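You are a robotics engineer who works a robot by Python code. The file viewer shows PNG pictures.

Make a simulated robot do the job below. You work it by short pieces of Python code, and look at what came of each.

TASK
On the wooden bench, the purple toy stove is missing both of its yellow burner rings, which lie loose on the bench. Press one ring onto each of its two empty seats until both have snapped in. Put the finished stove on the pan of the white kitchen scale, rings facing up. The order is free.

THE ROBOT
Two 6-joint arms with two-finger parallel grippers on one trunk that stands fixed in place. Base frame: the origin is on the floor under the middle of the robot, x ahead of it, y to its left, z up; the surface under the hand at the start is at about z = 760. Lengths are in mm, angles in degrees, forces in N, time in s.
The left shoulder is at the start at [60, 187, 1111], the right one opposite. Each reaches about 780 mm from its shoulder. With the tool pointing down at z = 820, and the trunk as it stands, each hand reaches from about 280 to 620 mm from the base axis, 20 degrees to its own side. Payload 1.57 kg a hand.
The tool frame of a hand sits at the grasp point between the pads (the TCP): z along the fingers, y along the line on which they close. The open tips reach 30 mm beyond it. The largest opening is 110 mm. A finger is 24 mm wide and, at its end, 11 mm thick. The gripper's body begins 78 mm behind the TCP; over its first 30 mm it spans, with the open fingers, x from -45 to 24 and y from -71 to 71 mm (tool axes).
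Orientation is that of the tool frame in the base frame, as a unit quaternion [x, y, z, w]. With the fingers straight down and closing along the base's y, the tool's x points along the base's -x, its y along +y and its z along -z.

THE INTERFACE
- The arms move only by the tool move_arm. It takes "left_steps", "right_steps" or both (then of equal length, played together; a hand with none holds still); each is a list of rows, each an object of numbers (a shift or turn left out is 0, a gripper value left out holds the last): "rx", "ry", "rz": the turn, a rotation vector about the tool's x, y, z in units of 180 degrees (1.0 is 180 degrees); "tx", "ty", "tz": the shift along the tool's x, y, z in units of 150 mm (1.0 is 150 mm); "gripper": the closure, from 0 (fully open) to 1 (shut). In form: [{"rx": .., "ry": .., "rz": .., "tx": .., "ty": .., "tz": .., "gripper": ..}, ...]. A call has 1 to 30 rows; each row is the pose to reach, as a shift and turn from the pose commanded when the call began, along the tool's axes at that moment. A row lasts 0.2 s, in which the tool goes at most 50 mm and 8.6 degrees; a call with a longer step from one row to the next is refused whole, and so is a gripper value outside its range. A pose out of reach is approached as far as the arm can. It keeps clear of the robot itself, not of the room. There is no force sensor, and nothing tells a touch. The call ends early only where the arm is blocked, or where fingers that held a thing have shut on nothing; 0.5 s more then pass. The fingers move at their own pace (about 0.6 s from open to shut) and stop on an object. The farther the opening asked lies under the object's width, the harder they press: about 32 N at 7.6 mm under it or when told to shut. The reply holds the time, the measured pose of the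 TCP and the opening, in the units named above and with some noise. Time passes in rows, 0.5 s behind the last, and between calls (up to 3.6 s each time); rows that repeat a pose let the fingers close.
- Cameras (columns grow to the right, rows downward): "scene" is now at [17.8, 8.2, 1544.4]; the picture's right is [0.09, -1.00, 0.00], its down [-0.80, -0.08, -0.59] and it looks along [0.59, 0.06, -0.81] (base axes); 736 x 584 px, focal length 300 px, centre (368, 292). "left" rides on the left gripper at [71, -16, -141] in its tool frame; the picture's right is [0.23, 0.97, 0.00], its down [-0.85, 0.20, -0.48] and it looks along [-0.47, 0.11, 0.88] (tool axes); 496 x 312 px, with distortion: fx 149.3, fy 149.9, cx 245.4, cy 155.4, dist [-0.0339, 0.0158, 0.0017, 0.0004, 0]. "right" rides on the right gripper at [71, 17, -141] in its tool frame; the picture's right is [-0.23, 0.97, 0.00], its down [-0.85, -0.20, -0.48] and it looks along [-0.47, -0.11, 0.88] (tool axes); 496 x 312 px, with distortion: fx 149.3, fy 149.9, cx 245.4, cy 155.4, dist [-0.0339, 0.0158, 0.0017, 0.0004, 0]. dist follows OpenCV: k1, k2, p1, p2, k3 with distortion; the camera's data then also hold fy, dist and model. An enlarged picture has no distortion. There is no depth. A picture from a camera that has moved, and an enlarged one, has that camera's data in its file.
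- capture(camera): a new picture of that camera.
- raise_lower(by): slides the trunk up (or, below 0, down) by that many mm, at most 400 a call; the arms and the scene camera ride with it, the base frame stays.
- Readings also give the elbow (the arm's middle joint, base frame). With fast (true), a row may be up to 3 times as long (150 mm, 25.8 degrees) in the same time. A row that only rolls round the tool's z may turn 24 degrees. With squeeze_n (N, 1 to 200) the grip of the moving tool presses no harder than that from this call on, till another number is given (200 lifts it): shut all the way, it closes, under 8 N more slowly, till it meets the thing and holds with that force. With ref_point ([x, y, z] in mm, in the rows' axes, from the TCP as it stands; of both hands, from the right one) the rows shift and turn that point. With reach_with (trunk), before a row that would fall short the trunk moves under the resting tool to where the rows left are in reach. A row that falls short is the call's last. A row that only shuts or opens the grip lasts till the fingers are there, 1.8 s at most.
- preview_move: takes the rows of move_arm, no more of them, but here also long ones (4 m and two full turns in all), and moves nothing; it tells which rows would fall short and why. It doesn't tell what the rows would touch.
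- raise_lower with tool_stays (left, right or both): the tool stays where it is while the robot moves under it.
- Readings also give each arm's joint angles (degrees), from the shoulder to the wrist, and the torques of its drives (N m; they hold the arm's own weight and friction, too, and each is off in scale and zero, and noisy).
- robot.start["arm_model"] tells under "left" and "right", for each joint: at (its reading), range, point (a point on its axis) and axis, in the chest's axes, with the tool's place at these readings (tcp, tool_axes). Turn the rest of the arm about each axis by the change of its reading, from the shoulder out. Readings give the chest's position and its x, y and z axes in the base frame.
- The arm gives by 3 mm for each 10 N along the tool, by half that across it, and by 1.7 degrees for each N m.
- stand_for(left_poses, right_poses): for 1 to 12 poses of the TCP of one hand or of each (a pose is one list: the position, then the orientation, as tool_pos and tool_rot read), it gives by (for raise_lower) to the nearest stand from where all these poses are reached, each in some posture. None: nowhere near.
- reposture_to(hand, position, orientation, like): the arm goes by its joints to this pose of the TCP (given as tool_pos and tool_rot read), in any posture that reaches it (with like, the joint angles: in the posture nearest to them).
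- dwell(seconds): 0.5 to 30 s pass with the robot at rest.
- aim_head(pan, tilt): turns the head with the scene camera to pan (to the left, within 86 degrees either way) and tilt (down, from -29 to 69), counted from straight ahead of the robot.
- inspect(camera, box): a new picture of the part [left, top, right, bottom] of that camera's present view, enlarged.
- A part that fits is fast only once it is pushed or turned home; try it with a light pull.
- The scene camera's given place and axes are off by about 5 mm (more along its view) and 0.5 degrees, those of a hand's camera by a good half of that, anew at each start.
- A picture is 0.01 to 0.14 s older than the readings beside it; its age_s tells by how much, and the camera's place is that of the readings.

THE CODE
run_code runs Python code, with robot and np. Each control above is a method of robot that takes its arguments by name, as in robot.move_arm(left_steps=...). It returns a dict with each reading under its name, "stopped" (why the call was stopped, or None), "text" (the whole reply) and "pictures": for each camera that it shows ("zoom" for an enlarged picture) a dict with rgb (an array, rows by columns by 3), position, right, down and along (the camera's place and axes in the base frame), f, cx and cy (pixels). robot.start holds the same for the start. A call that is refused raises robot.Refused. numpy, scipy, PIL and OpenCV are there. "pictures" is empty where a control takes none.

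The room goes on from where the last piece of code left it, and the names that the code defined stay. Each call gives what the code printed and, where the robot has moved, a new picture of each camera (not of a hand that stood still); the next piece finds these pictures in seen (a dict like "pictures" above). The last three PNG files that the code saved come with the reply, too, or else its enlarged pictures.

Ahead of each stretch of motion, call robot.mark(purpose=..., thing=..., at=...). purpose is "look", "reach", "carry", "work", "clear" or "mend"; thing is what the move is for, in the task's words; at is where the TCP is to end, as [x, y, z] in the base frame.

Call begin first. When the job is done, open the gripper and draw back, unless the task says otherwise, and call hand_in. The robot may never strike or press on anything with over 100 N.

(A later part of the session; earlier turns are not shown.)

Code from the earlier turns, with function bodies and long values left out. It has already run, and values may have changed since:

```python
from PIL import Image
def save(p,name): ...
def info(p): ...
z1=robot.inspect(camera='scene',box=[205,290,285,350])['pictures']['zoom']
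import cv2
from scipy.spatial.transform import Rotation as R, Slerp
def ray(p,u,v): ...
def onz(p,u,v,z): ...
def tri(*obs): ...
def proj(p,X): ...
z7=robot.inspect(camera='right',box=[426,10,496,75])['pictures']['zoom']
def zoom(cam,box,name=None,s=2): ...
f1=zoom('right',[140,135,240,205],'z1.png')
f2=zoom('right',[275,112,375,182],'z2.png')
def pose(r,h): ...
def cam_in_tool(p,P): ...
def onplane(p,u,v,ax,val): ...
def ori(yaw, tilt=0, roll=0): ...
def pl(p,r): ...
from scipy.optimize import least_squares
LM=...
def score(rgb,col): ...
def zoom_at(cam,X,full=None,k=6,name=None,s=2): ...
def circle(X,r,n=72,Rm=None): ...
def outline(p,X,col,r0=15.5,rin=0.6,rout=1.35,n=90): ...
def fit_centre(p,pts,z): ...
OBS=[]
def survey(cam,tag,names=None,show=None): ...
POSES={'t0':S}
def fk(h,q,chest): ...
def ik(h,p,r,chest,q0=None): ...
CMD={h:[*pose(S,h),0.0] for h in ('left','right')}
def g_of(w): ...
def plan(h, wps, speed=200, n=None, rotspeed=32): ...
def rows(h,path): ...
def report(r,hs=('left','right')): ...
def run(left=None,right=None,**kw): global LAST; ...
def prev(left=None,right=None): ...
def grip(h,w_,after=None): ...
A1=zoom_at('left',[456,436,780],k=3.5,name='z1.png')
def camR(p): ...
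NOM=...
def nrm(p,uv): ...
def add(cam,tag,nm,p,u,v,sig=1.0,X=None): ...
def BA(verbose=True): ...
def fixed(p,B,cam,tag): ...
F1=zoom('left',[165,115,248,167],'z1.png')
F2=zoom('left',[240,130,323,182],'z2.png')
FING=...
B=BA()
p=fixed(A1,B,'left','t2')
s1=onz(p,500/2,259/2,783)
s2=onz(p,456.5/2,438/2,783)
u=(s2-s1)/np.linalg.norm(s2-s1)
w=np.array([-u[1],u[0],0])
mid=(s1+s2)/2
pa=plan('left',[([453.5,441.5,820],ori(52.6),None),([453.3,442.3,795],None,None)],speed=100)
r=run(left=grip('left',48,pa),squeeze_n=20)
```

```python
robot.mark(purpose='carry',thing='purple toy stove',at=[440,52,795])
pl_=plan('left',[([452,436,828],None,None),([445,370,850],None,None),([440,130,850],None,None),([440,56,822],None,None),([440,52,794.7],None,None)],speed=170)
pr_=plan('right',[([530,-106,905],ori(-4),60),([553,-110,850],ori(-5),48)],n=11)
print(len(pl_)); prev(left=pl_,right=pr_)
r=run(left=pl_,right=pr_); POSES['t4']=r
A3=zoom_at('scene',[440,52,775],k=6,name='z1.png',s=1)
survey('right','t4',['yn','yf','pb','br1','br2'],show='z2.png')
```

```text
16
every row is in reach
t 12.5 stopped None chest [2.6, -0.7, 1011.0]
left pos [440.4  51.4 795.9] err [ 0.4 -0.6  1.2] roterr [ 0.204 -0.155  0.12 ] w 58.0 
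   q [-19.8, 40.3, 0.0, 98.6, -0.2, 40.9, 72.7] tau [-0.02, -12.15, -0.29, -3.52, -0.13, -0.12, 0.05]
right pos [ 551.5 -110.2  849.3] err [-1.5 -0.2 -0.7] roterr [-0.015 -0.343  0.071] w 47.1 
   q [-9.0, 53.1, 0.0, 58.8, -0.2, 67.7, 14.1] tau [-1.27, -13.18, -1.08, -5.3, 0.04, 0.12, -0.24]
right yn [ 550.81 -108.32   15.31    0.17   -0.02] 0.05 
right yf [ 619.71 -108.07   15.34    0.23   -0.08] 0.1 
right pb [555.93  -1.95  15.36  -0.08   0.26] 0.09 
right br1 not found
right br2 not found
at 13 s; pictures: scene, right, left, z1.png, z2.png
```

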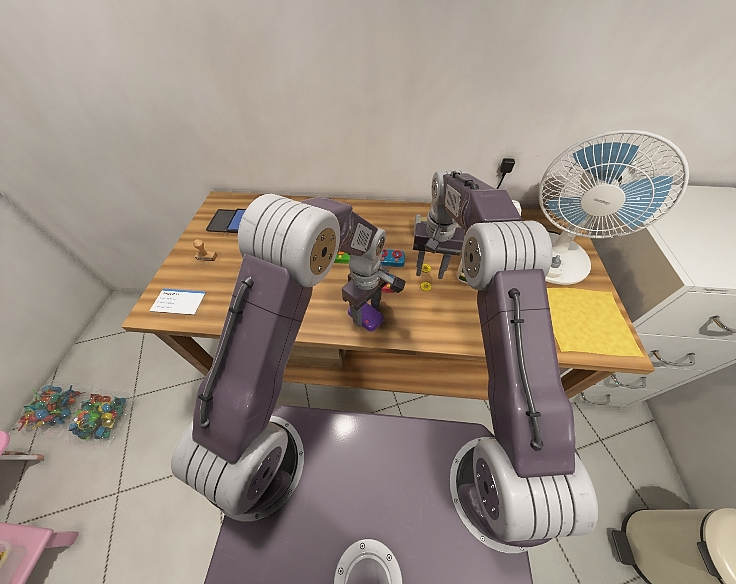

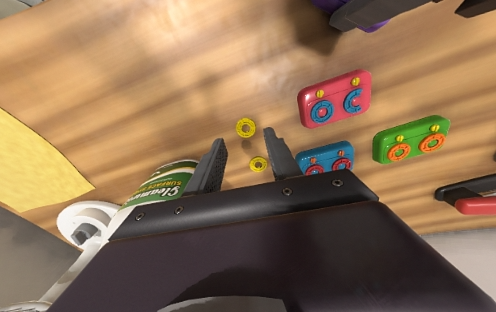

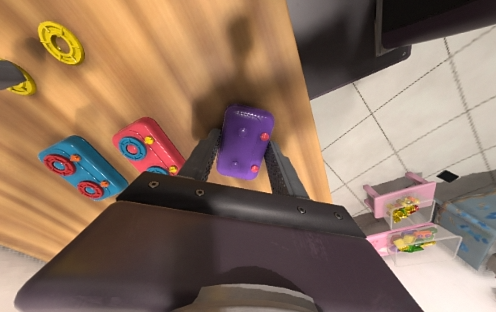

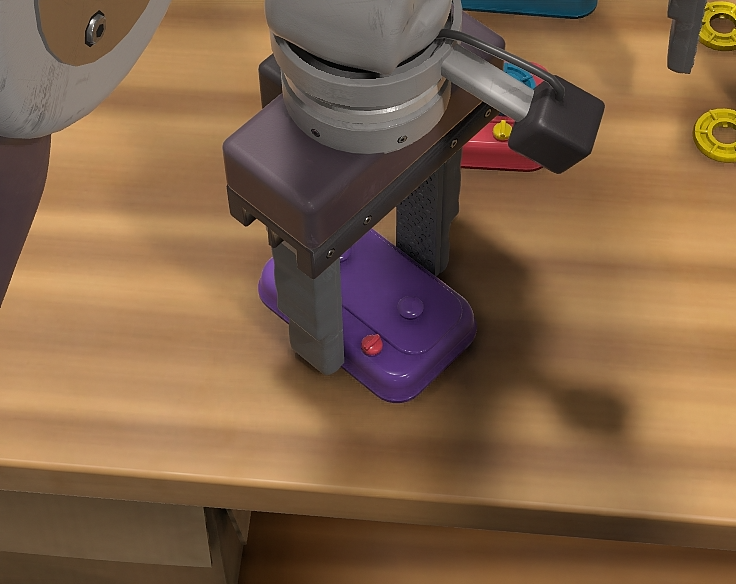

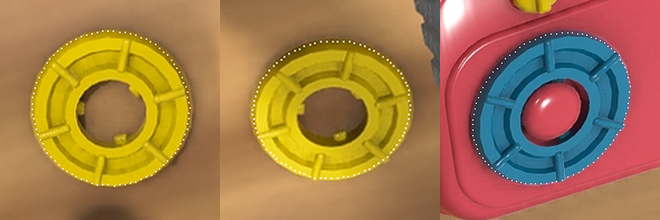

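```python
for n in B['X']: LM[n]=(B['X'][n].tolist(),LM[n][1])
survey('left','t4',['yn','pb','br1','br2'],show='z3.png'); survey('scene','t4',['yn','yf'])
B=BA()
f4=zoom('right',[205,108,288,160],'z1.png')
f5=zoom('left',[0,15,110,100],'z2.png')
```

```text
left yn [ 558.71 -109.8    16.14    0.38   -0.58] 0.17 
left pb [564.6   -0.77  16.07   0.62   0.07] 0.13 
left br1 not found
left br2 not found
scene yn [ 552.55 -109.05   15.47    0.36   -0.16] 0.11 
scene yf [ 622.14 -110.77   14.16    1.68   -0.44] 0.91 REJ
left [ 3.746  1.708  1.237  0.114  0.232 -0.052] [0.603 0.431 1.227 0.139 0.112 0.078]
right [-0.64   0.596  5.822 -0.202 -0.172 -0.071] [0.585 0.482 1.171 0.132 0.126 0.086]
scene [ 3.783 -2.513 -5.927 -0.091 -0.271  0.204] [2.652 3.2   1.404 0.215 0.17  0.113]
br1 [658.445 -21.868 778.874] [0.762 0.446 1.559]
br2 [659.172  22.127 778.937] [0.731 0.435 1.527]
kf0 [450.342 472.105 779.836] [0.556 0.93  2.038]
kn0 [424.035 437.287 779.572] [0.499 0.666 1.873]
pb [559.43   -1.995 779.022] [0.545 0.332 1.423]
yf [ 623.816 -109.778  761.832] [0.793 0.425 1.625]
yn [ 553.916 -109.863  761.999] [0.646 0.389 1.615]
finger [-0.154  0.809 -0.609] [0.127 0.271 0.973] rms 0.412934244353666 max obs 0.6791438154972529 fing res [-0.3  0.5  0.6  0.9 -0.6 -1.4 -0.2 -0.9  0.4  0.8 -0.2 -0.2]
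max pose corr [0.42  0.26  0.778 0.065 0.078 0.095]
at 13 s; pictures: z3.png, z1.png, z2.png
```

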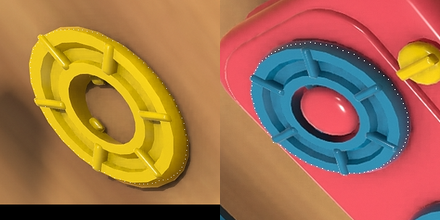

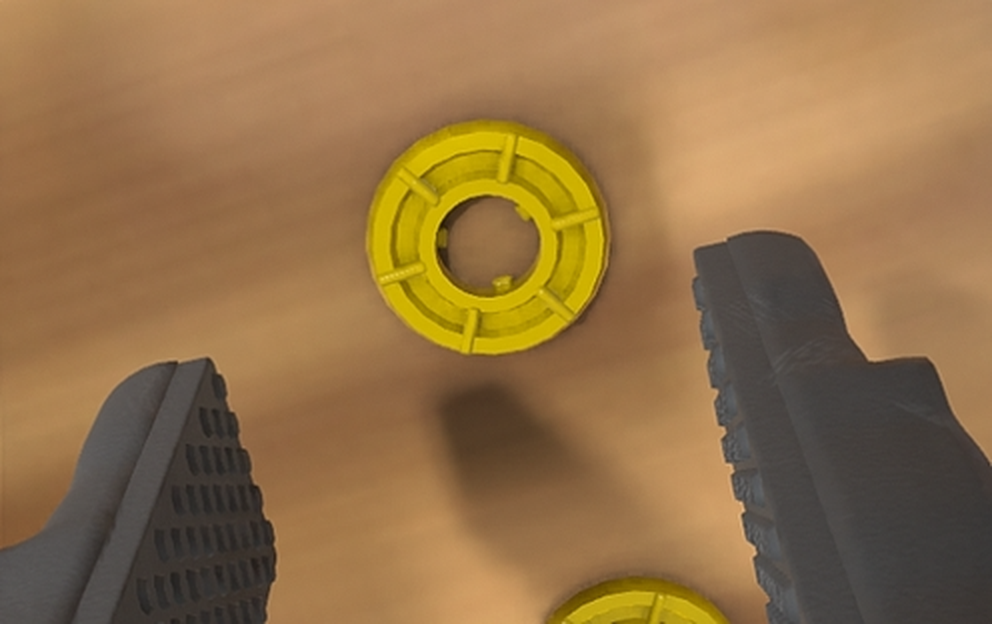

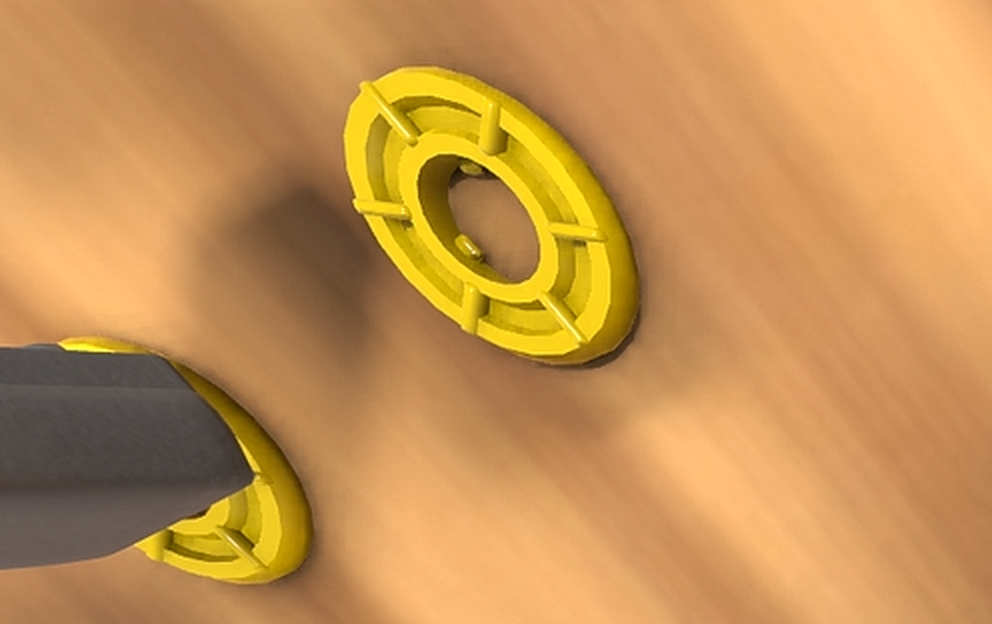

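```python
FING+=[('right',nrm(f4,(208/2,358/2)),-1,47.1,1),('right',nrm(f4,(695/2,249/2)),1,47.1,1)]
B=BA(False); print(B['X']['yn'],B['fing'],B['mount']['right'][0])
t,rr=B['tool']['right','t4']; print('corner in left pic',2*proj(fixed(f5,B,'left','t4'),t+rr.apply([11.85,23.55+0.8,29.4])))
robot.mark(purpose='reach',thing='yellow burner ring',at=[554,-110,791])
pr_=plan('right',[([555.3,-109.8,812],None,None),([555.3,-109.8,791.0],None,None)],speed=80)
r=run(right=pr_); POSES['t5']=r
f6=zoom('right',[205,122,288,174],'z1.png')
f7=zoom('left',[15,15,105,85],'z2.png')
f8=zoom_at('scene',[554,-110,765],k=9,name='z3.png',s=1)
```

```text
[ 553.692 -109.865  762.53 ] [-0.157  0.993 -0.51 ] [  70.678   17.99  -135.477]
corner in left pic [[163.092 352.833]]
t 14.0 stopped None chest [2.6, -0.7, 1011.0]
right pos [ 554.6 -110.5  790.7] err [-0.7 -0.7 -0.3] roterr [-0.124 -0.224  0.071] w 47.1 
   q [-8.9, 59.0, 0.0, 60.4, -0.2, 60.2, 14.0] tau [-0.64, -13.47, -0.96, -5.19, 0.09, 0.11, -0.31]
at 14 s; pictures: scene, right, z1.png, z2.png, z3.png
```

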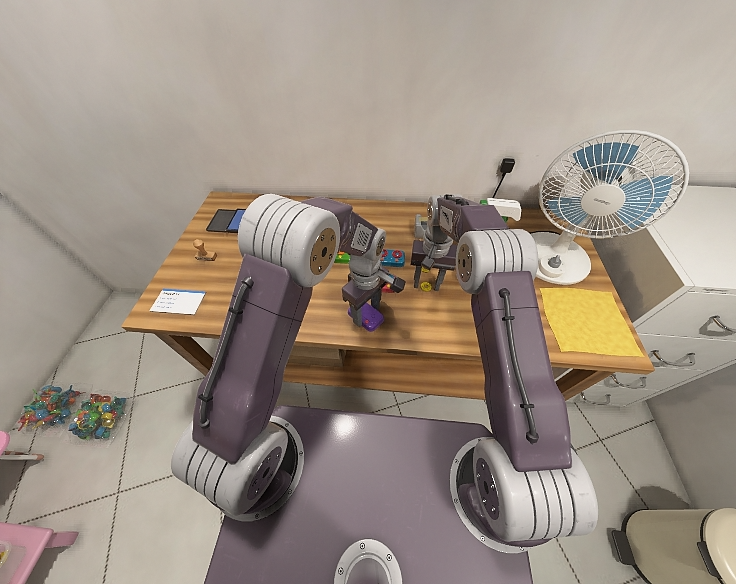

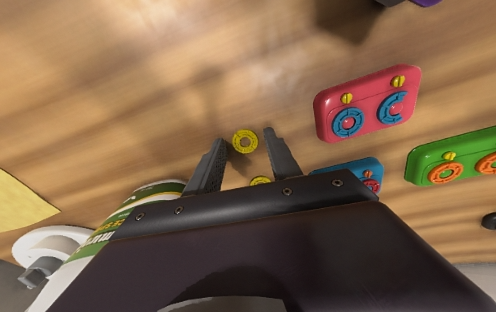

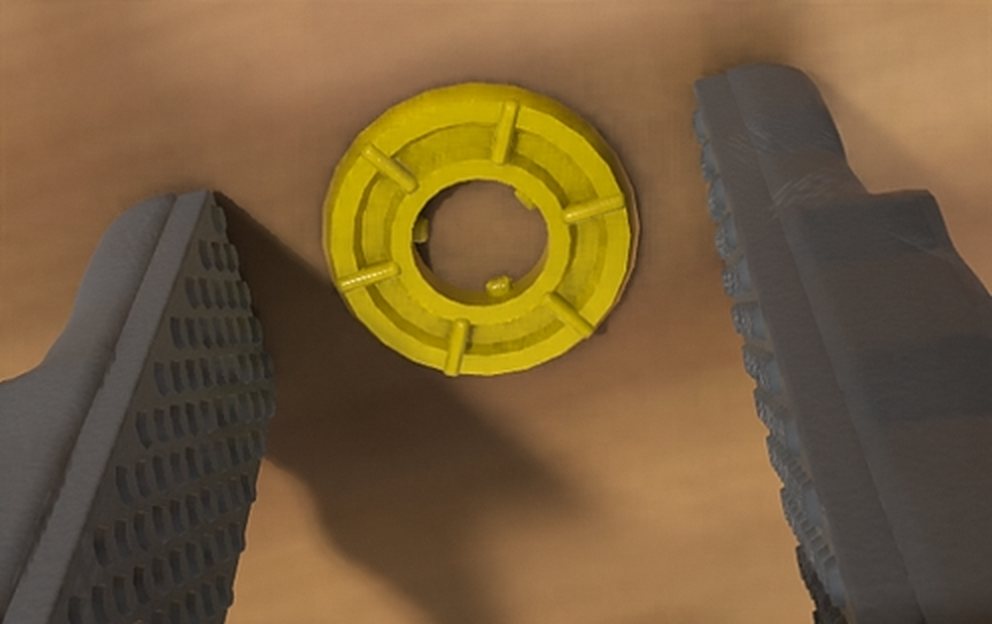

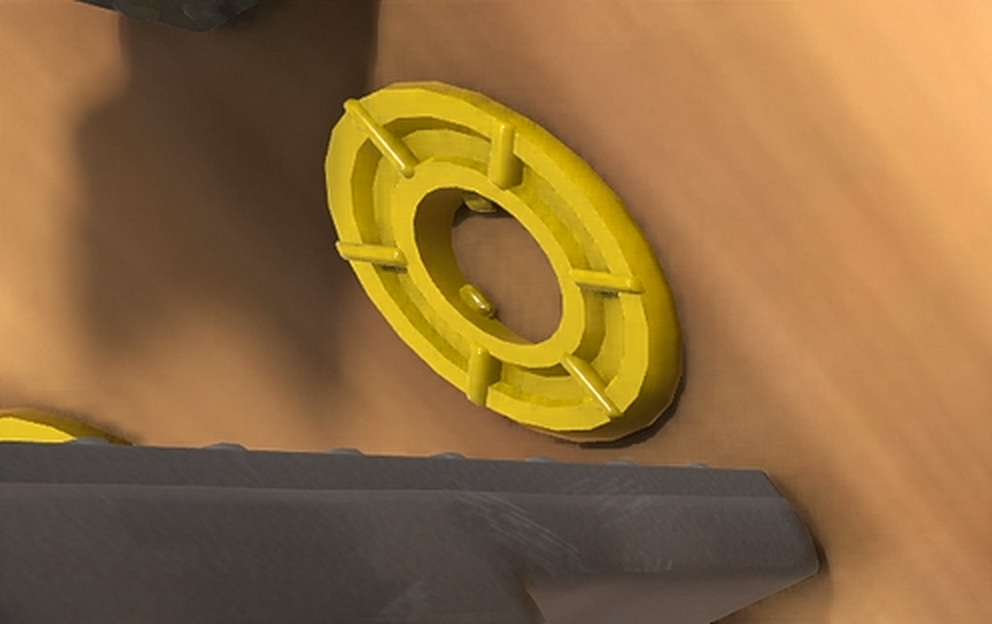

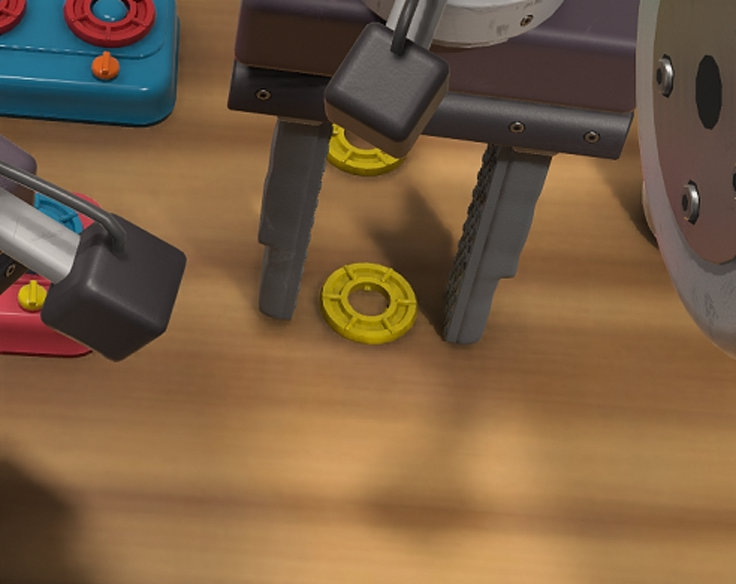

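```python
survey('right','t5',['yn','pb','go1','go2']); survey('left','t5',['yn','pb']); survey('scene','t5',['yn'])
B=BA()
a=fixed(f6,B,'right','t5'); b=fixed(f7,B,'left','t5')
print('tip',tri((a,695/2,81/2),(b,766/2,470/2)))
print('tip2',tri((a,208/2,190/2),(b,262/2,0/2)))
print('hole top',tri((a,481/2,243/2),(b,488/2,266/2)))
print('nub',tri((a,499/2,287/2),(b,477/2,300/2)))
print('tool',B['tool']['right','t5'][0])
def overlay(p,curves,name,s=2):
    im=np.array(Image.fromarray(p['rgb']).resize((p['rgb'].shape[1]*s,p['rgb'].shape[0]*s),Image.LANCZOS))
    for X,col in curves:
        for u_,v_ in proj(p,X)*s+(s-1)/2: cv2.circle(im,(int(round(u_*8)),int(round(v_*8))),8,col,-1,cv2.LINE_AA,3)
    Image.fromarray(im).save(name)
C=B['X']['yn']
cv=[(circle(C+[0,0,2.2],6.5,36),(255,0,0)),(circle(C+[0,0,-2.2],6.5,36),(0,0,255)),(circle(C+[0,0,-2.2],15),(0,0,255)),(circle(C+[0,0,2.2],14),(255,0,0))]
overlay(a,cv,'z1.png'); overlay(b,cv,'z2.png')
```

```text
right yn [ 553.51 -110.43   15.85    0.27   -0.05] 0.09 
right pb [559.54   0.62  16.21  -0.1    0.44] 0.12 
right go1 not found
left yn [ 558.64 -109.96   15.94    0.58   -0.56] 0.23 
left pb [564.59  -0.79  16.06   0.62   0.05] 0.12 
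scene yn [ 552.54 -109.14   15.24    0.6    -0.08] 0.43 REJ
left [ 3.828  1.721  1.017  0.122  0.233 -0.05 ] [0.486 0.415 1.094 0.13  0.106 0.073]
right [-0.449  0.615  5.55  -0.207 -0.17  -0.032] [0.451 0.393 1.084 0.112 0.109 0.077]
scene [ 3.839 -2.559 -6.054 -0.088 -0.273  0.209] [2.62  3.186 1.3   0.213 0.169 0.108]
br1 [658.284 -21.901 779.201] [0.652 0.388 1.361]
br2 [659.018  22.09  779.264] [0.63  0.374 1.338]
kf0 [450.243 471.979 780.2  ] [0.522 0.881 1.9  ]
kn0 [423.949 437.188 779.923] [0.459 0.635 1.747]
pb [559.282  -2.029 779.349] [0.433 0.26  1.231]
yf [ 623.633 -109.784  762.182] [0.661 0.343 1.403]
yn [ 553.744 -109.841  762.369] [0.526 0.304 1.404]
finger [-0.183  0.953 -0.55 ] [0.115 0.178 0.953] rms 0.4144508640793959 max obs 0.7301073968175353 fing res [-0.9  0.5  0.7  1.  -0.3 -1.6 -0.1 -0.3  0.3  0.9 -0.   0.   0.4 -0.9 -0.6 -0.3]
max pose corr [0.426 0.229 0.809 0.079 0.084 0.078]
tip (array([545.3, -85.1, 761.3]), [0.11, 0.11])
tip2 (array([ 536.7, -124.8,  781.6]), [4.08, 4.08])
hole top (array([ 553.8, -109.6,  764.3]), [0.05, 0.05])
nub (array([ 560.4, -109.8,  761.2]), [0.03, 0.03])
tool [ 554.814 -110.487  790.924]
at 14 s; pictures: z1.png, z2.png
```

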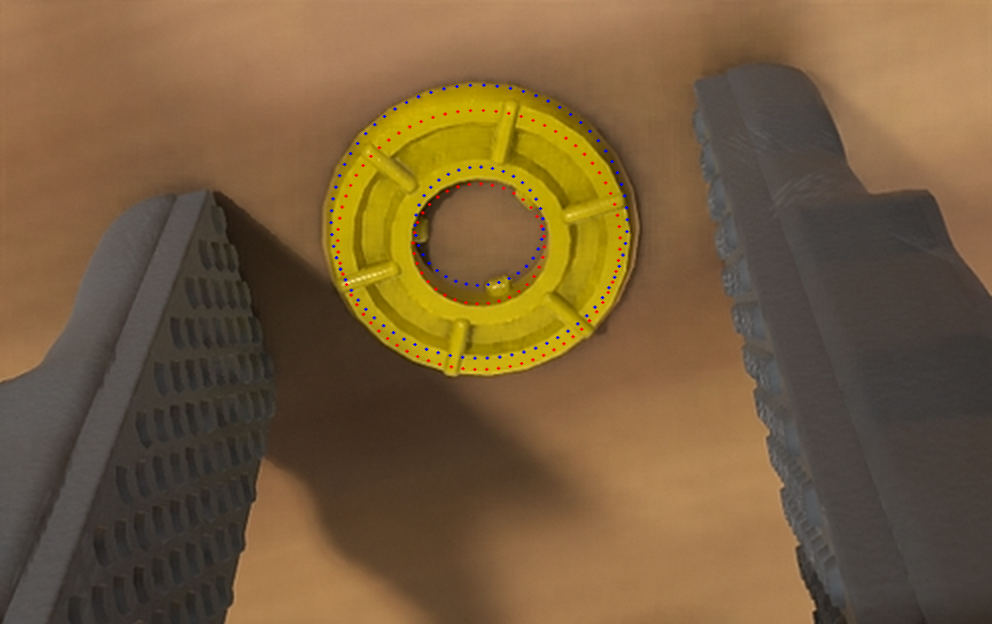

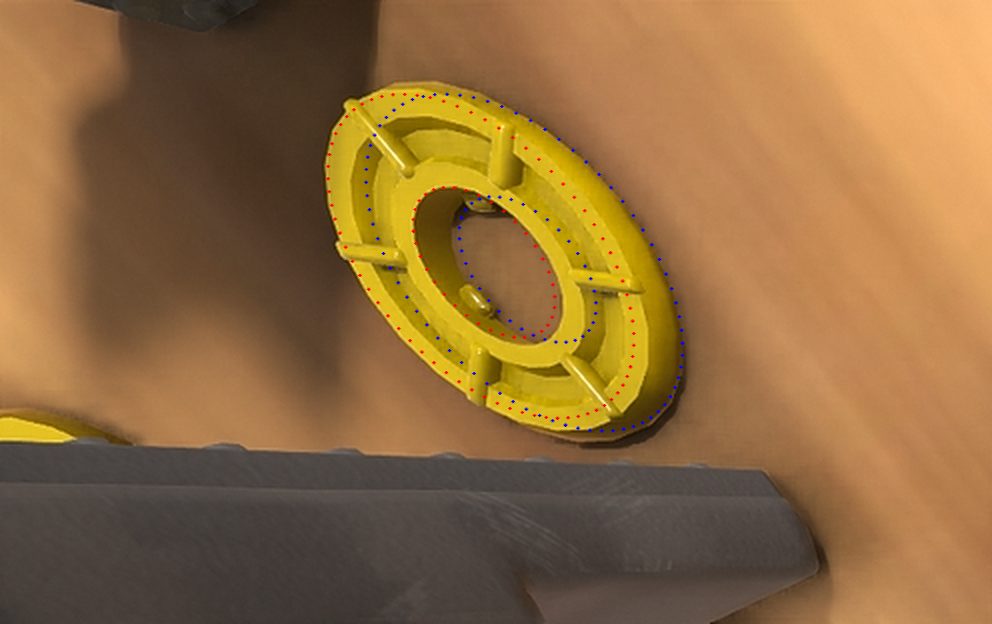

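```python
r=run(right=grip('right',22),squeeze_n=200); POSES['t6']=r
g6=zoom('right',[205,122,288,174],'z1.png')
g7=zoom('left',[15,15,105,85],'z2.png')
```

```text
t 15.2 stopped None chest [2.5, -0.7, 1011.0]
right pos [ 554.6 -110.3  790.9] err [-0.7 -0.5 -0.1] roterr [-0.01  -0.229  0.071] w 30.0 
   q [-8.9, 59.1, 0.0, 60.2, -0.1, 60.4, 14.0] tau [-0.8, -12.9, -0.88, -5.44, 0.1, 0.17, -0.26]
at 15 s; pictures: scene, right, z1.png, z2.png
```

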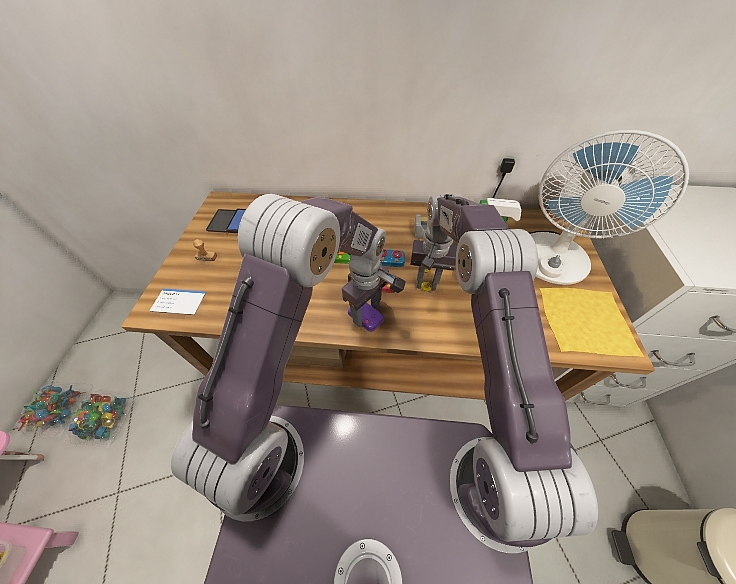

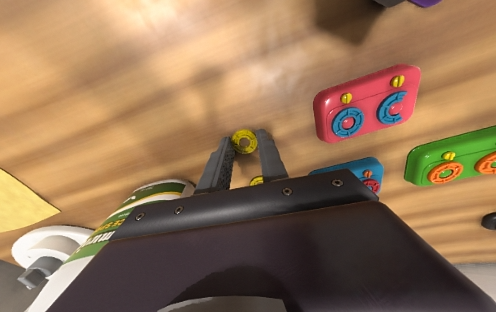

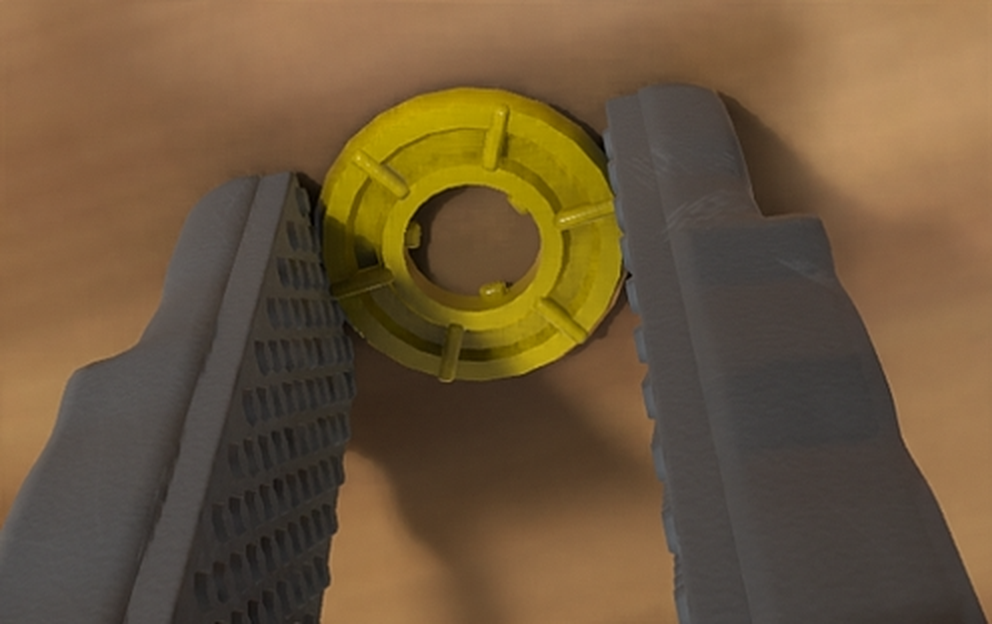

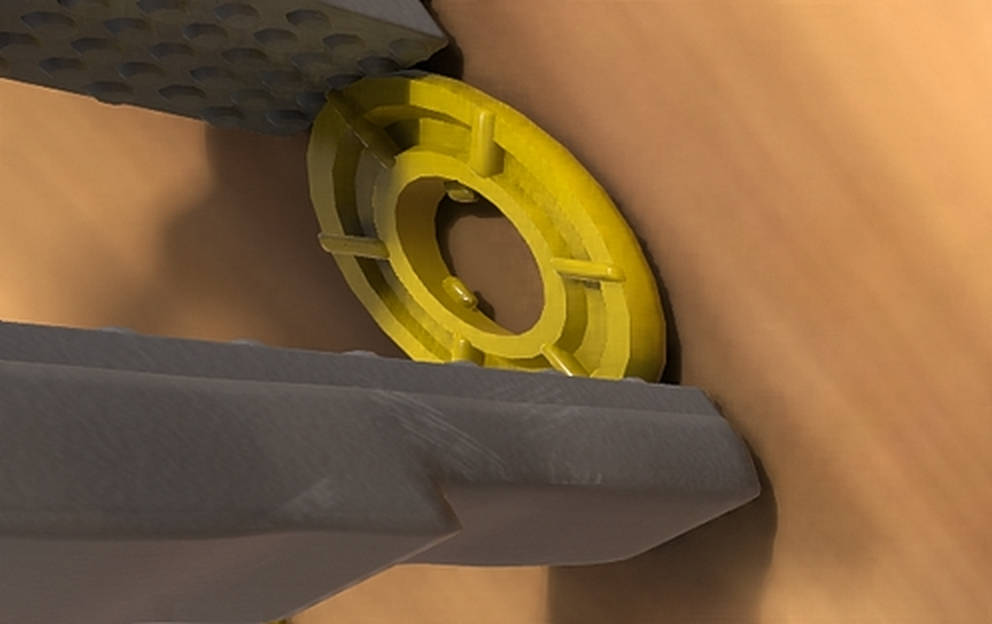

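```python
robot.mark(purpose='clear',thing='purple toy stove',at=[370,245,842])
op=grip('left',84)
pl_=plan('left',[([440,54,826],None,84),([425,105,845],ori(40),None),([370,245,842],ori(7),None)],speed=190)
pl_=[(p,q,g_of(84)) for p,q,g in pl_]
prev(left=op+pl_)
r=run(left=op+pl_); POSES['t7']=r
survey('left','t7',['yf','pb','br1','br2','go1','go2']); survey('right','t7',['pb']); survey('scene','t7',['pb','br1','br2','go1','go2'])
h1=zoom_at('left',[440,52,778],k=5,name='z1.png'); h2=zoom_at('scene',[440,52,778],k=10,name='z2.png',s=1)
```

```text
every row is in reach
t 18.4 stopped None chest [2.2, 0.1, 1011.1]
left pos [368.1 245.  842.3] err [-1.9  0.   0.3] roterr [-0.007  0.114 -0.119] w 84.3 
   q [10.6, 21.0, 0.0, 121.7, 0.0, 37.2, -3.7] tau [-0.49, -9.13, -0.45, -4.14, -0.1, 0.1, 0.04]
left yf [ 628.46 -111.81   14.29    0.18    0.21] 1.31 REJ
left pb [566.01  -5.99  16.7    0.14  -1.23] 0.25 
left br1 not found
left br2 not found
left go1 not found
left go2 not found
right pb [558.33  -0.2   16.2   -0.12   0.42] 0.12 
scene pb [557.55  -1.86  15.56   0.39  -0.05] 0.06 
scene br1 not found
scene br2 not found
scene go1 not found
scene go2 not found
at 18 s; pictures: scene, left, z1.png, z2.png
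```

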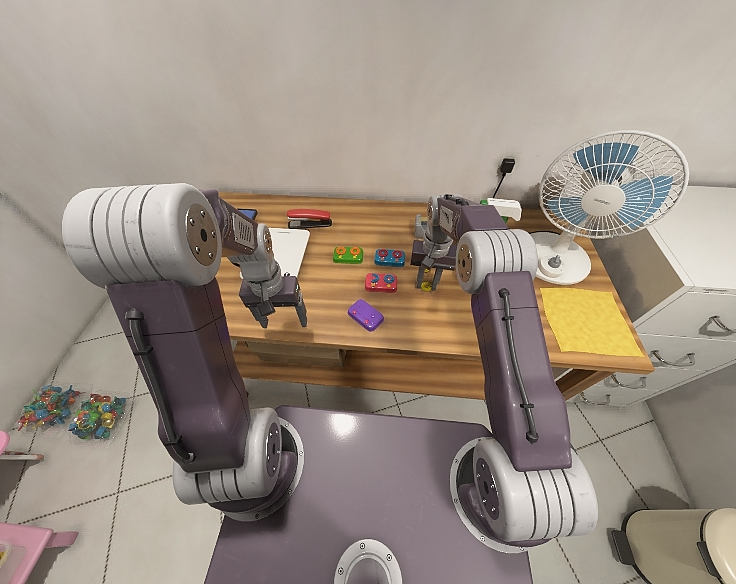

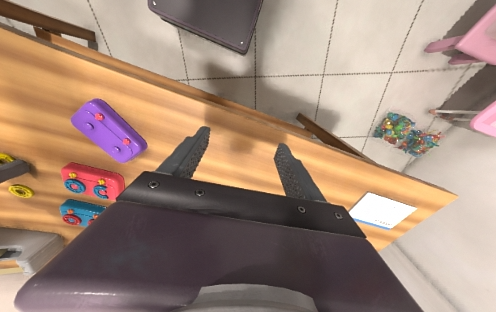

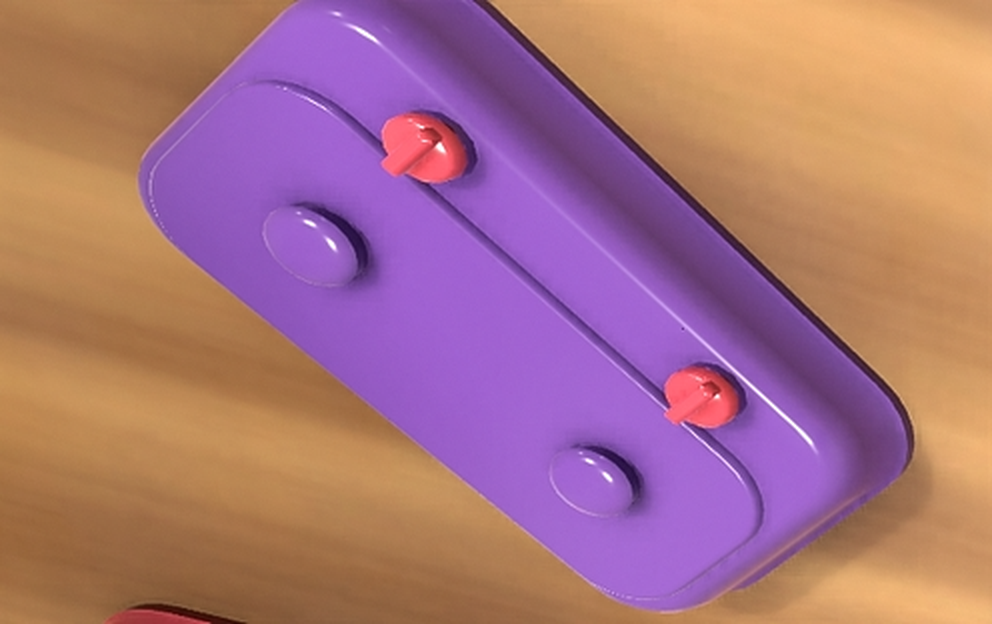

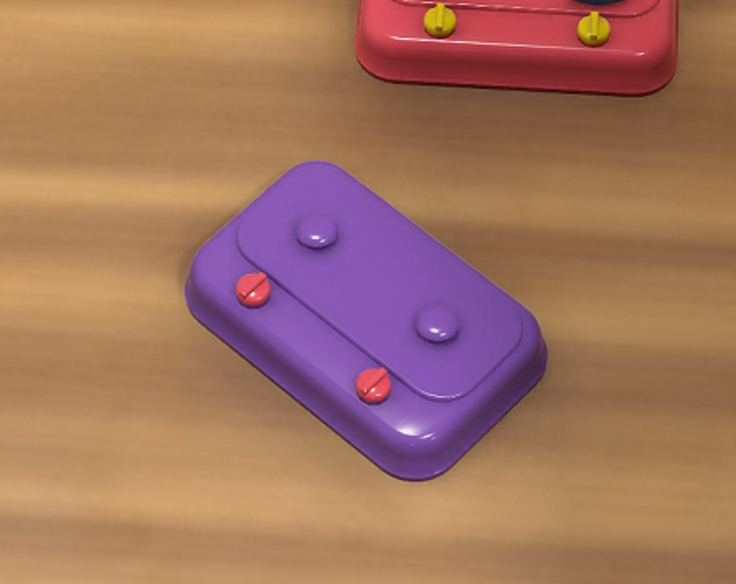

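```python
add('left','t7','sn',h1,311/2,244/2,1.0,X=[431,31,780]); add('left','t7','sf',h1,592/2,481/2,1.0,X=[457,66,780])
add('scene','t7','sn',h2,437,324,1.2); add('scene','t7','sf',h2,317,230,1.2)
LM['kn']=([411.5,46.5,780],'knob'); LM['kf']=([438,81,780],'knob')
survey('left','t7',['kn','kf']); survey('scene','t7',['kn','kf'])
B=BA()
mt,mr=B['mount']['right']
def toolcam(p,h='right'):
    mt,mr=B['mount'][h]; M=mr.as_matrix(); q=dict(p); q.update(position=mt,right=M[:,0],down=M[:,1],along=M[:,2]); return q
ringT=onplane(toolcam(g6),473/2,247/2,2,26.6); print('ring top in tool',ringT)
sn=B['X']['sn']; rot=ori(-6)
tgt=sn-rot.apply(ringT); tgt[2]=777.3+30.6+16; print(tgt)
robot.mark(purpose='carry',thing='yellow burner ring',at=[float(round(v)) for v in tgt])
pr_=plan('right',[([552,-109,818],None,None),([500,-75,842],None,None),([tgt[0]+6,tgt[1]-10,842],rot,None),(tgt,None,None)],speed=150)
prev(right=pr_)
r=run(right=pr_); POSES['t8']=r
i1=zoom('right',[205,118,288,170],'z1.png')
i2=zoom_at('left',sn+[0,0,5],k=6,name='z2.png'); i3=zoom_at('scene',sn+[0,0,5],k=12,name='z3.png',s=1)
```

```text
left kn [416.38  46.91   5.19  -0.15  -0.52] 0.36 
left kf [443.03  81.9    5.21   0.04  -0.56] 0.34 
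scene kn [410.21  48.31   4.95   0.31   0.01] 0.18 
scene kf [436.41  82.84   4.99   0.32   0.  ] 0.17 
left [ 3.766  1.671  1.015  0.138  0.255 -0.04 ] [0.454 0.414 1.09  0.122 0.102 0.067]
right [-0.529  0.735  5.43  -0.178 -0.209 -0.038] [0.427 0.386 1.081 0.105 0.107 0.075]
scene [ 3.676 -1.667 -6.496 -0.047 -0.26   0.202] [2.575 2.795 1.247 0.191 0.166 0.103]
br1 [658.322 -22.012 778.899] [0.627 0.381 1.341]
br2 [659.05   22.002 778.969] [0.607 0.368 1.319]
kf [438.158  83.554 778.117] [0.512 0.484 1.27 ]
kf0 [450.233 472.215 779.764] [0.508 0.858 1.874]
kn [411.399  48.593 778.392] [0.449 0.54  1.268]
kn0 [423.895 437.353 779.541] [0.445 0.616 1.724]
pb [559.245  -2.109 779.097] [0.411 0.249 1.21 ]
sf [457.987  68.361 779.156] [0.608 0.512 1.312]
sn [430.953  33.383 779.502] [0.534 0.562 1.295]
yf [ 623.688 -109.966  761.851] [0.625 0.323 1.375]
yn [ 553.736 -110.013  762.051] [0.501 0.284 1.371]
finger [-0.181  0.969 -0.56 ] [0.114 0.176 0.954] rms 0.39182484516159927 max obs 0.6956398871552194 fing res [-1.1  0.5  0.7  1.1 -0.3 -1.5 -0.1 -0.4  0.3  0.8 -0.1  0.   0.4 -0.9 -0.6 -0.3]
max pose corr [0.53  0.426 0.798 0.08  0.088 0.07 ]
ring top in tool [ 0.9    0.014 26.6  ]
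[431.846  33.275 823.9  ]
every row is in reach
t 21.3 stopped None chest [1.7, 0.6, 1011.1]
right pos [431.2  32.7 823.6] err [-0.646 -0.575 -0.3  ] roterr [-0.235 -0.102 -0.074] w 30.0 
   q [-30.8, 41.8, 0.0, 87.9, -0.3, 50.3, 37.0] tau [-0.27, -11.28, -1.01, -4.74, 0.05, 0.08, -0.34]
at 21 s; pictures: scene, right, z1.png, z2.png, z3.png
```

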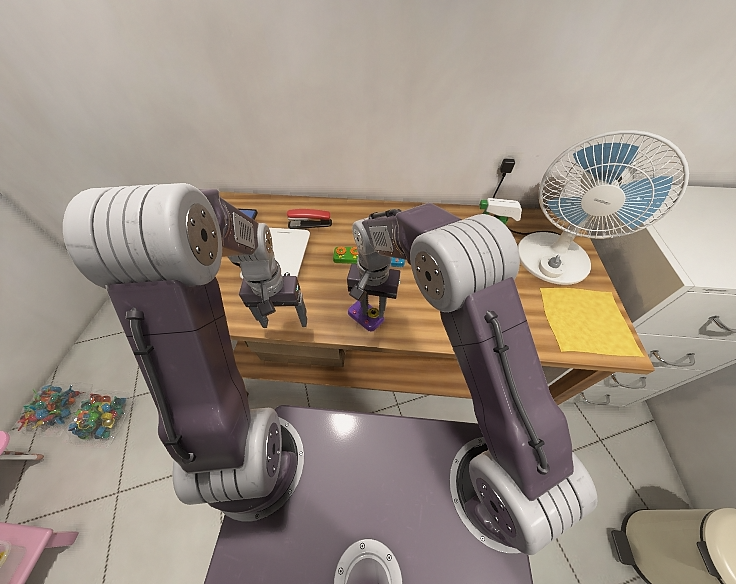

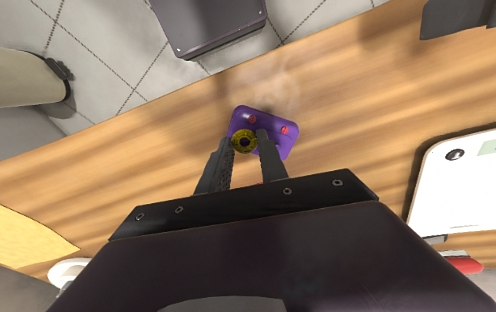

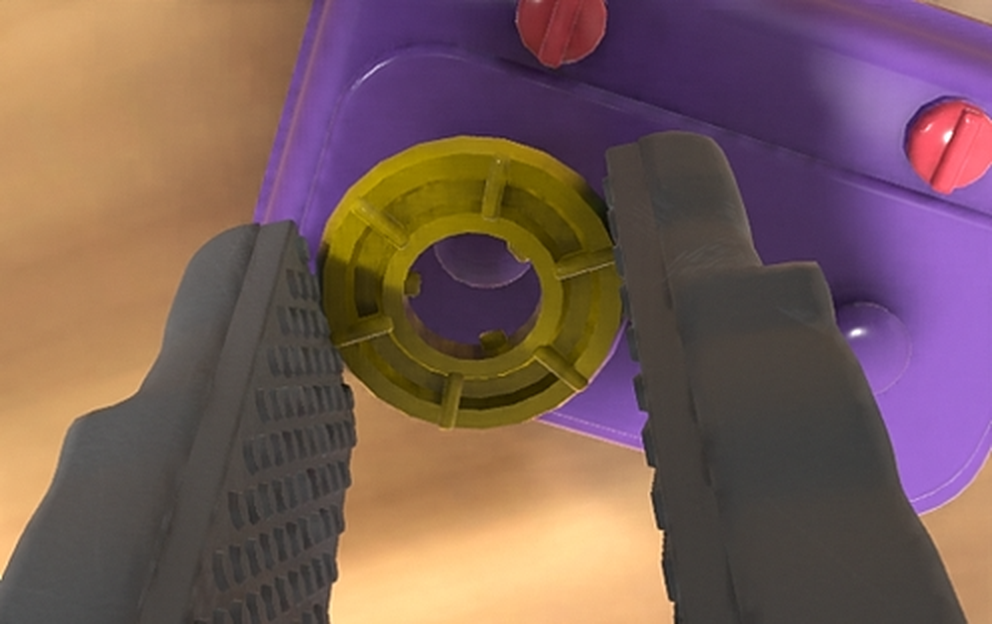

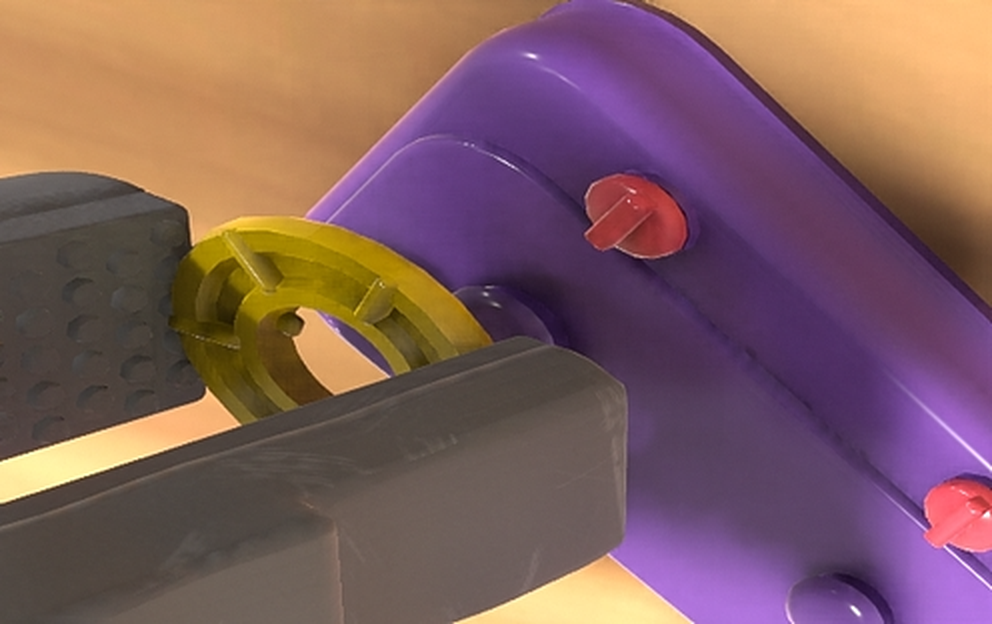

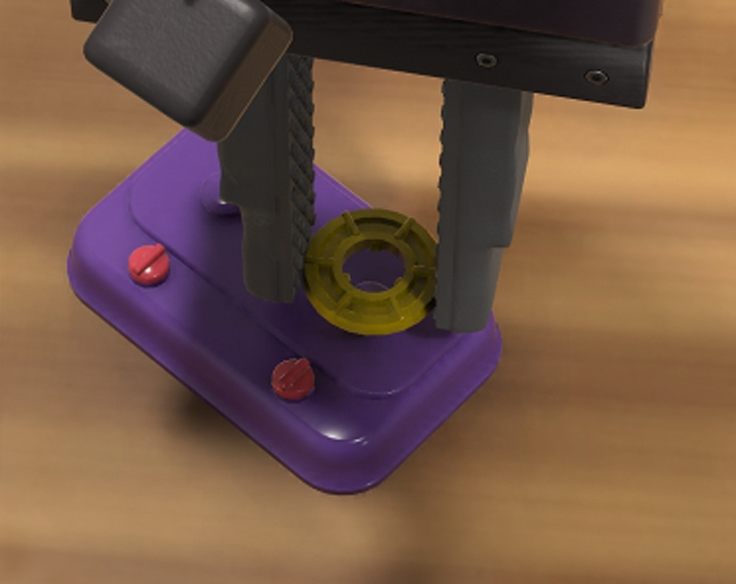

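```python
for n in B['X']: LM[n]=(B['X'][n].tolist(),LM[n][1])
survey('right','t8',['kn','kf']); survey('left','t8',['kn','kf','pb','yf']); survey('scene','t8',['kn','kf','yf'])
B=BA(False)
def arcfit(p,pts,z,r=None,s=2):
    P=np.array([onz(p,u/s,v/s,z) for u,v in pts])[:,:2]
    f=lambda x: np.hypot(*(P-x[:2]).T)-(x[2] if r is None else r)
    return P,f
def fitarc(p,pts,X0,r=None,s=2):
    P,f=arcfit(p,pts,X0[2],r,s); x=least_squares(f,[X0[0],X0[1],6]).x; return x,f(x).round(2)
a=fixed(i1,B,'right','t8'); b=fixed(i2,B,'left','t8'); c=fixed(i3,B,'scene','t8'); sn=B['X']['sn']; sf=B['X']['sf']
print(sn,sf)
arc=[(436,250),(445,268),(465,283),(490,287),(515,281),(530,268)]
print(fitarc(a,arc,sn),fitarc(a,arc,sn,6))
t,rr=B['tool']['right','t8']; ringT=onplane(toolcam(i1),473/2,295/2,2,26.6); C=t+rr.apply(ringT); print('ring top',C,ringT,'tool',t)
print('nub',tri((a,412/2,285/2),(b,290/2,323/2)),'tip',tri((a,292/2,220/2),(b,187/2,208/2)))
cv=[(circle(sn,6,36),(0,255,0)),(circle(sf,6,36),(0,255,0)),(circle(C,6.8,36),(255,0,0)),(circle(C,14.5),(255,0,0))]
overlay(a,cv,'z1.png'); overlay(b,cv,'z2.png'); overlay(fixed(h1,B,'left','t7'),cv[:2]+[(circle(sn-[0,0,2.5],5.5,36),(0,0,255))],'z3.png')
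```

```text
right kn [410.9   47.6    4.96   0.08  -0.14] 0.11 
right kf [438.19  83.44   4.93   0.16   0.04] 0.12 
left kn [417.36  45.59   5.36  -0.15  -0.53] 0.4 REJ
left kf [444.39  80.61   5.27   0.03  -0.57] 0.35 
left pb [566.61  -6.77  16.79   0.3   -1.19] 0.21 
left yf [ 632.81 -114.75   15.63   -0.1    -2.56] 0.91 REJ
scene kn [411.22  48.46   5.12   0.18  -0.09] 0.2 
scene kf [437.77  83.13   5.     0.33   0.06] 0.19 
scene yf not found
[431.097  33.305 779.351] [458.137  68.301 779.009]
(array([431.614,  33.627,   5.802]), array([-0.02,  0.02,  0.02, -0.06,  0.05, -0.01])) (array([431.397,  33.756,   6.   ]), array([-0.1 ,  0.01,  0.07, -0.01,  0.04, -0.1 ]))
ring top [430.04   32.72  797.025] [ 0.947  0.024 26.6  ] tool [430.934  32.703 823.627]
nub (array([427.5,  27. , 795.4]), [0.17, 0.17]) tip (array([417.7,  18.1, 794.3]), [0.05, 0.05])
at 21 s; pictures: z1.png, z2.png, z3.png
```

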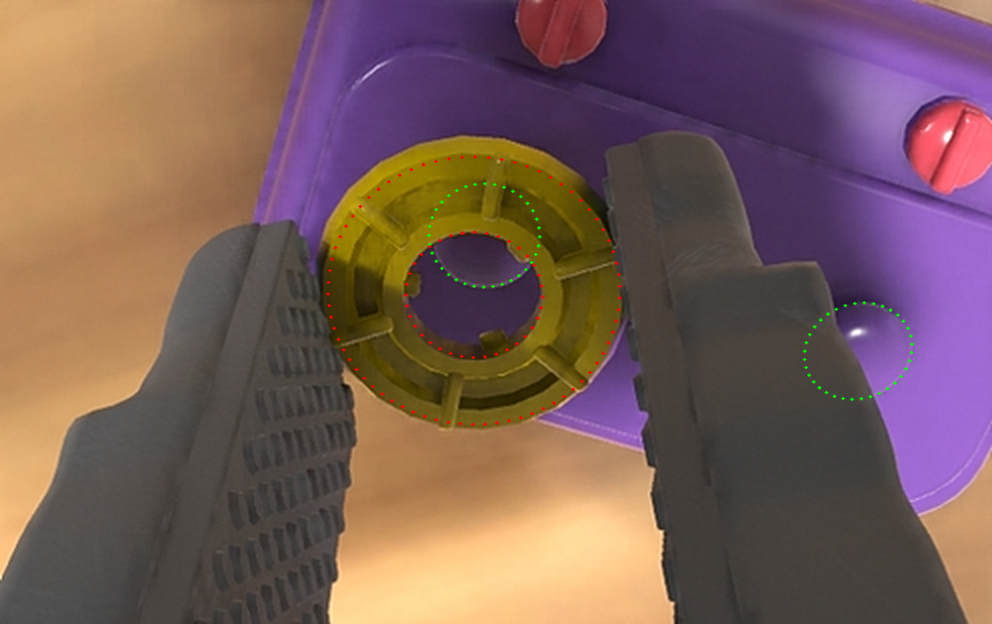

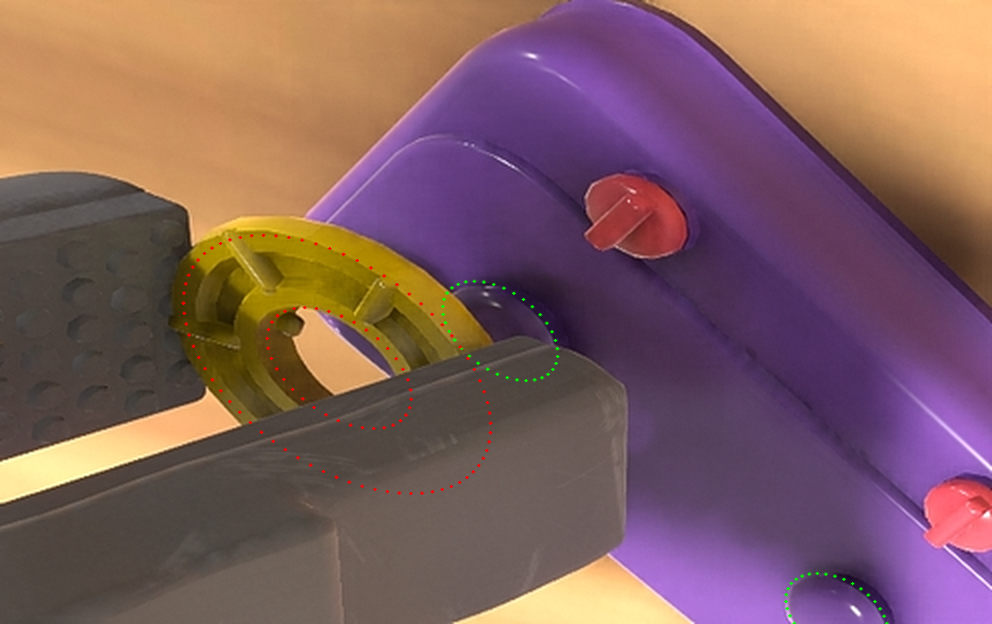

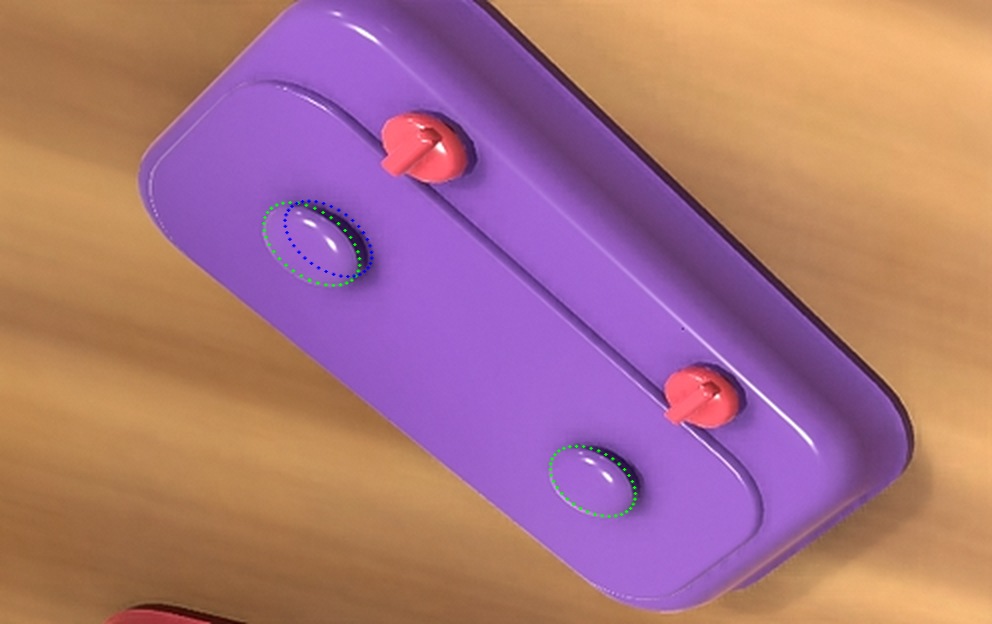

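```python
tgt=CMD['right'][0]+[1.3,0.8,-10.6]
robot.mark(purpose='carry',thing='yellow burner ring',at=[float(round(v)) for v in tgt])
r=run(right=plan('right',[(tgt,None,None)],n=3)); POSES['t9']=r
i1=zoom('right',[205,118,288,170],'z1.png')
i2=zoom_at('left',sn+[0,0,5],k=6,name='z2.png'); i3=zoom_at('scene',sn+[0,0,5],k=12,name='z3.png',s=1)
survey('right','t9',['kn','kf']); survey('left','t9',['kn','kf','pb']); survey('scene','t9',['kn','kf'])
B=BA(False)
a=fixed(i1,B,'right','t9'); b=fixed(i2,B,'left','t9'); sn=B['X']['sn']; sf=B['X']['sf']
t,rr=B['tool']['right','t9']; ringT=onplane(toolcam(i1),473/2,295/2,2,26.6); C=t+rr.apply(ringT); print('ring top',C,'stud',sn,'tool',t)
cv=[(circle(sn,6,24),(0,255,0)),(circle(sf,6,24),(0,255,0)),(circle(C,6.8,24),(255,0,0)),(circle([C[0],C[1],sn[2]],6,24),(255,255,255))]
overlay(a,cv,'z1.png',3); overlay(b,cv,'z2.png')
```

```text
t 22.2 stopped None chest [1.7, 0.5, 1011.1]
right pos [432.   33.5 813.1] err [-1.146 -0.575 -0.2  ] roterr [-0.235 -0.102 -0.074] w 30.0 
   q [-30.7, 43.2, 0.0, 88.0, -0.3, 48.8, 36.9] tau [-0.69, -11.73, -0.93, -4.83, 0.09, 0.12, -0.26]
right kn [410.94  47.96   4.98   0.09  -0.1 ] 0.12 
right kf [438.5   83.99   4.98   0.18   0.04] 0.13 
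left kn [417.35  45.49   5.4   -0.14  -0.55] 0.4 REJ
left kf [444.39  80.47   5.27   0.01  -0.56] 0.34 
left pb [566.62  -6.88  16.79   0.3   -1.19] 0.22 
scene kn [411.32  48.48   5.18   0.16  -0.12] 0.17 
scene kf [437.74  83.14   4.99   0.33   0.09] 0.2 
ring top [431.063  32.575 786.367] stud [431.05   33.615 779.337] tool [431.952  32.586 812.968]
at 22 s; pictures: scene, right, z3.png, z1.png, z2.png
```

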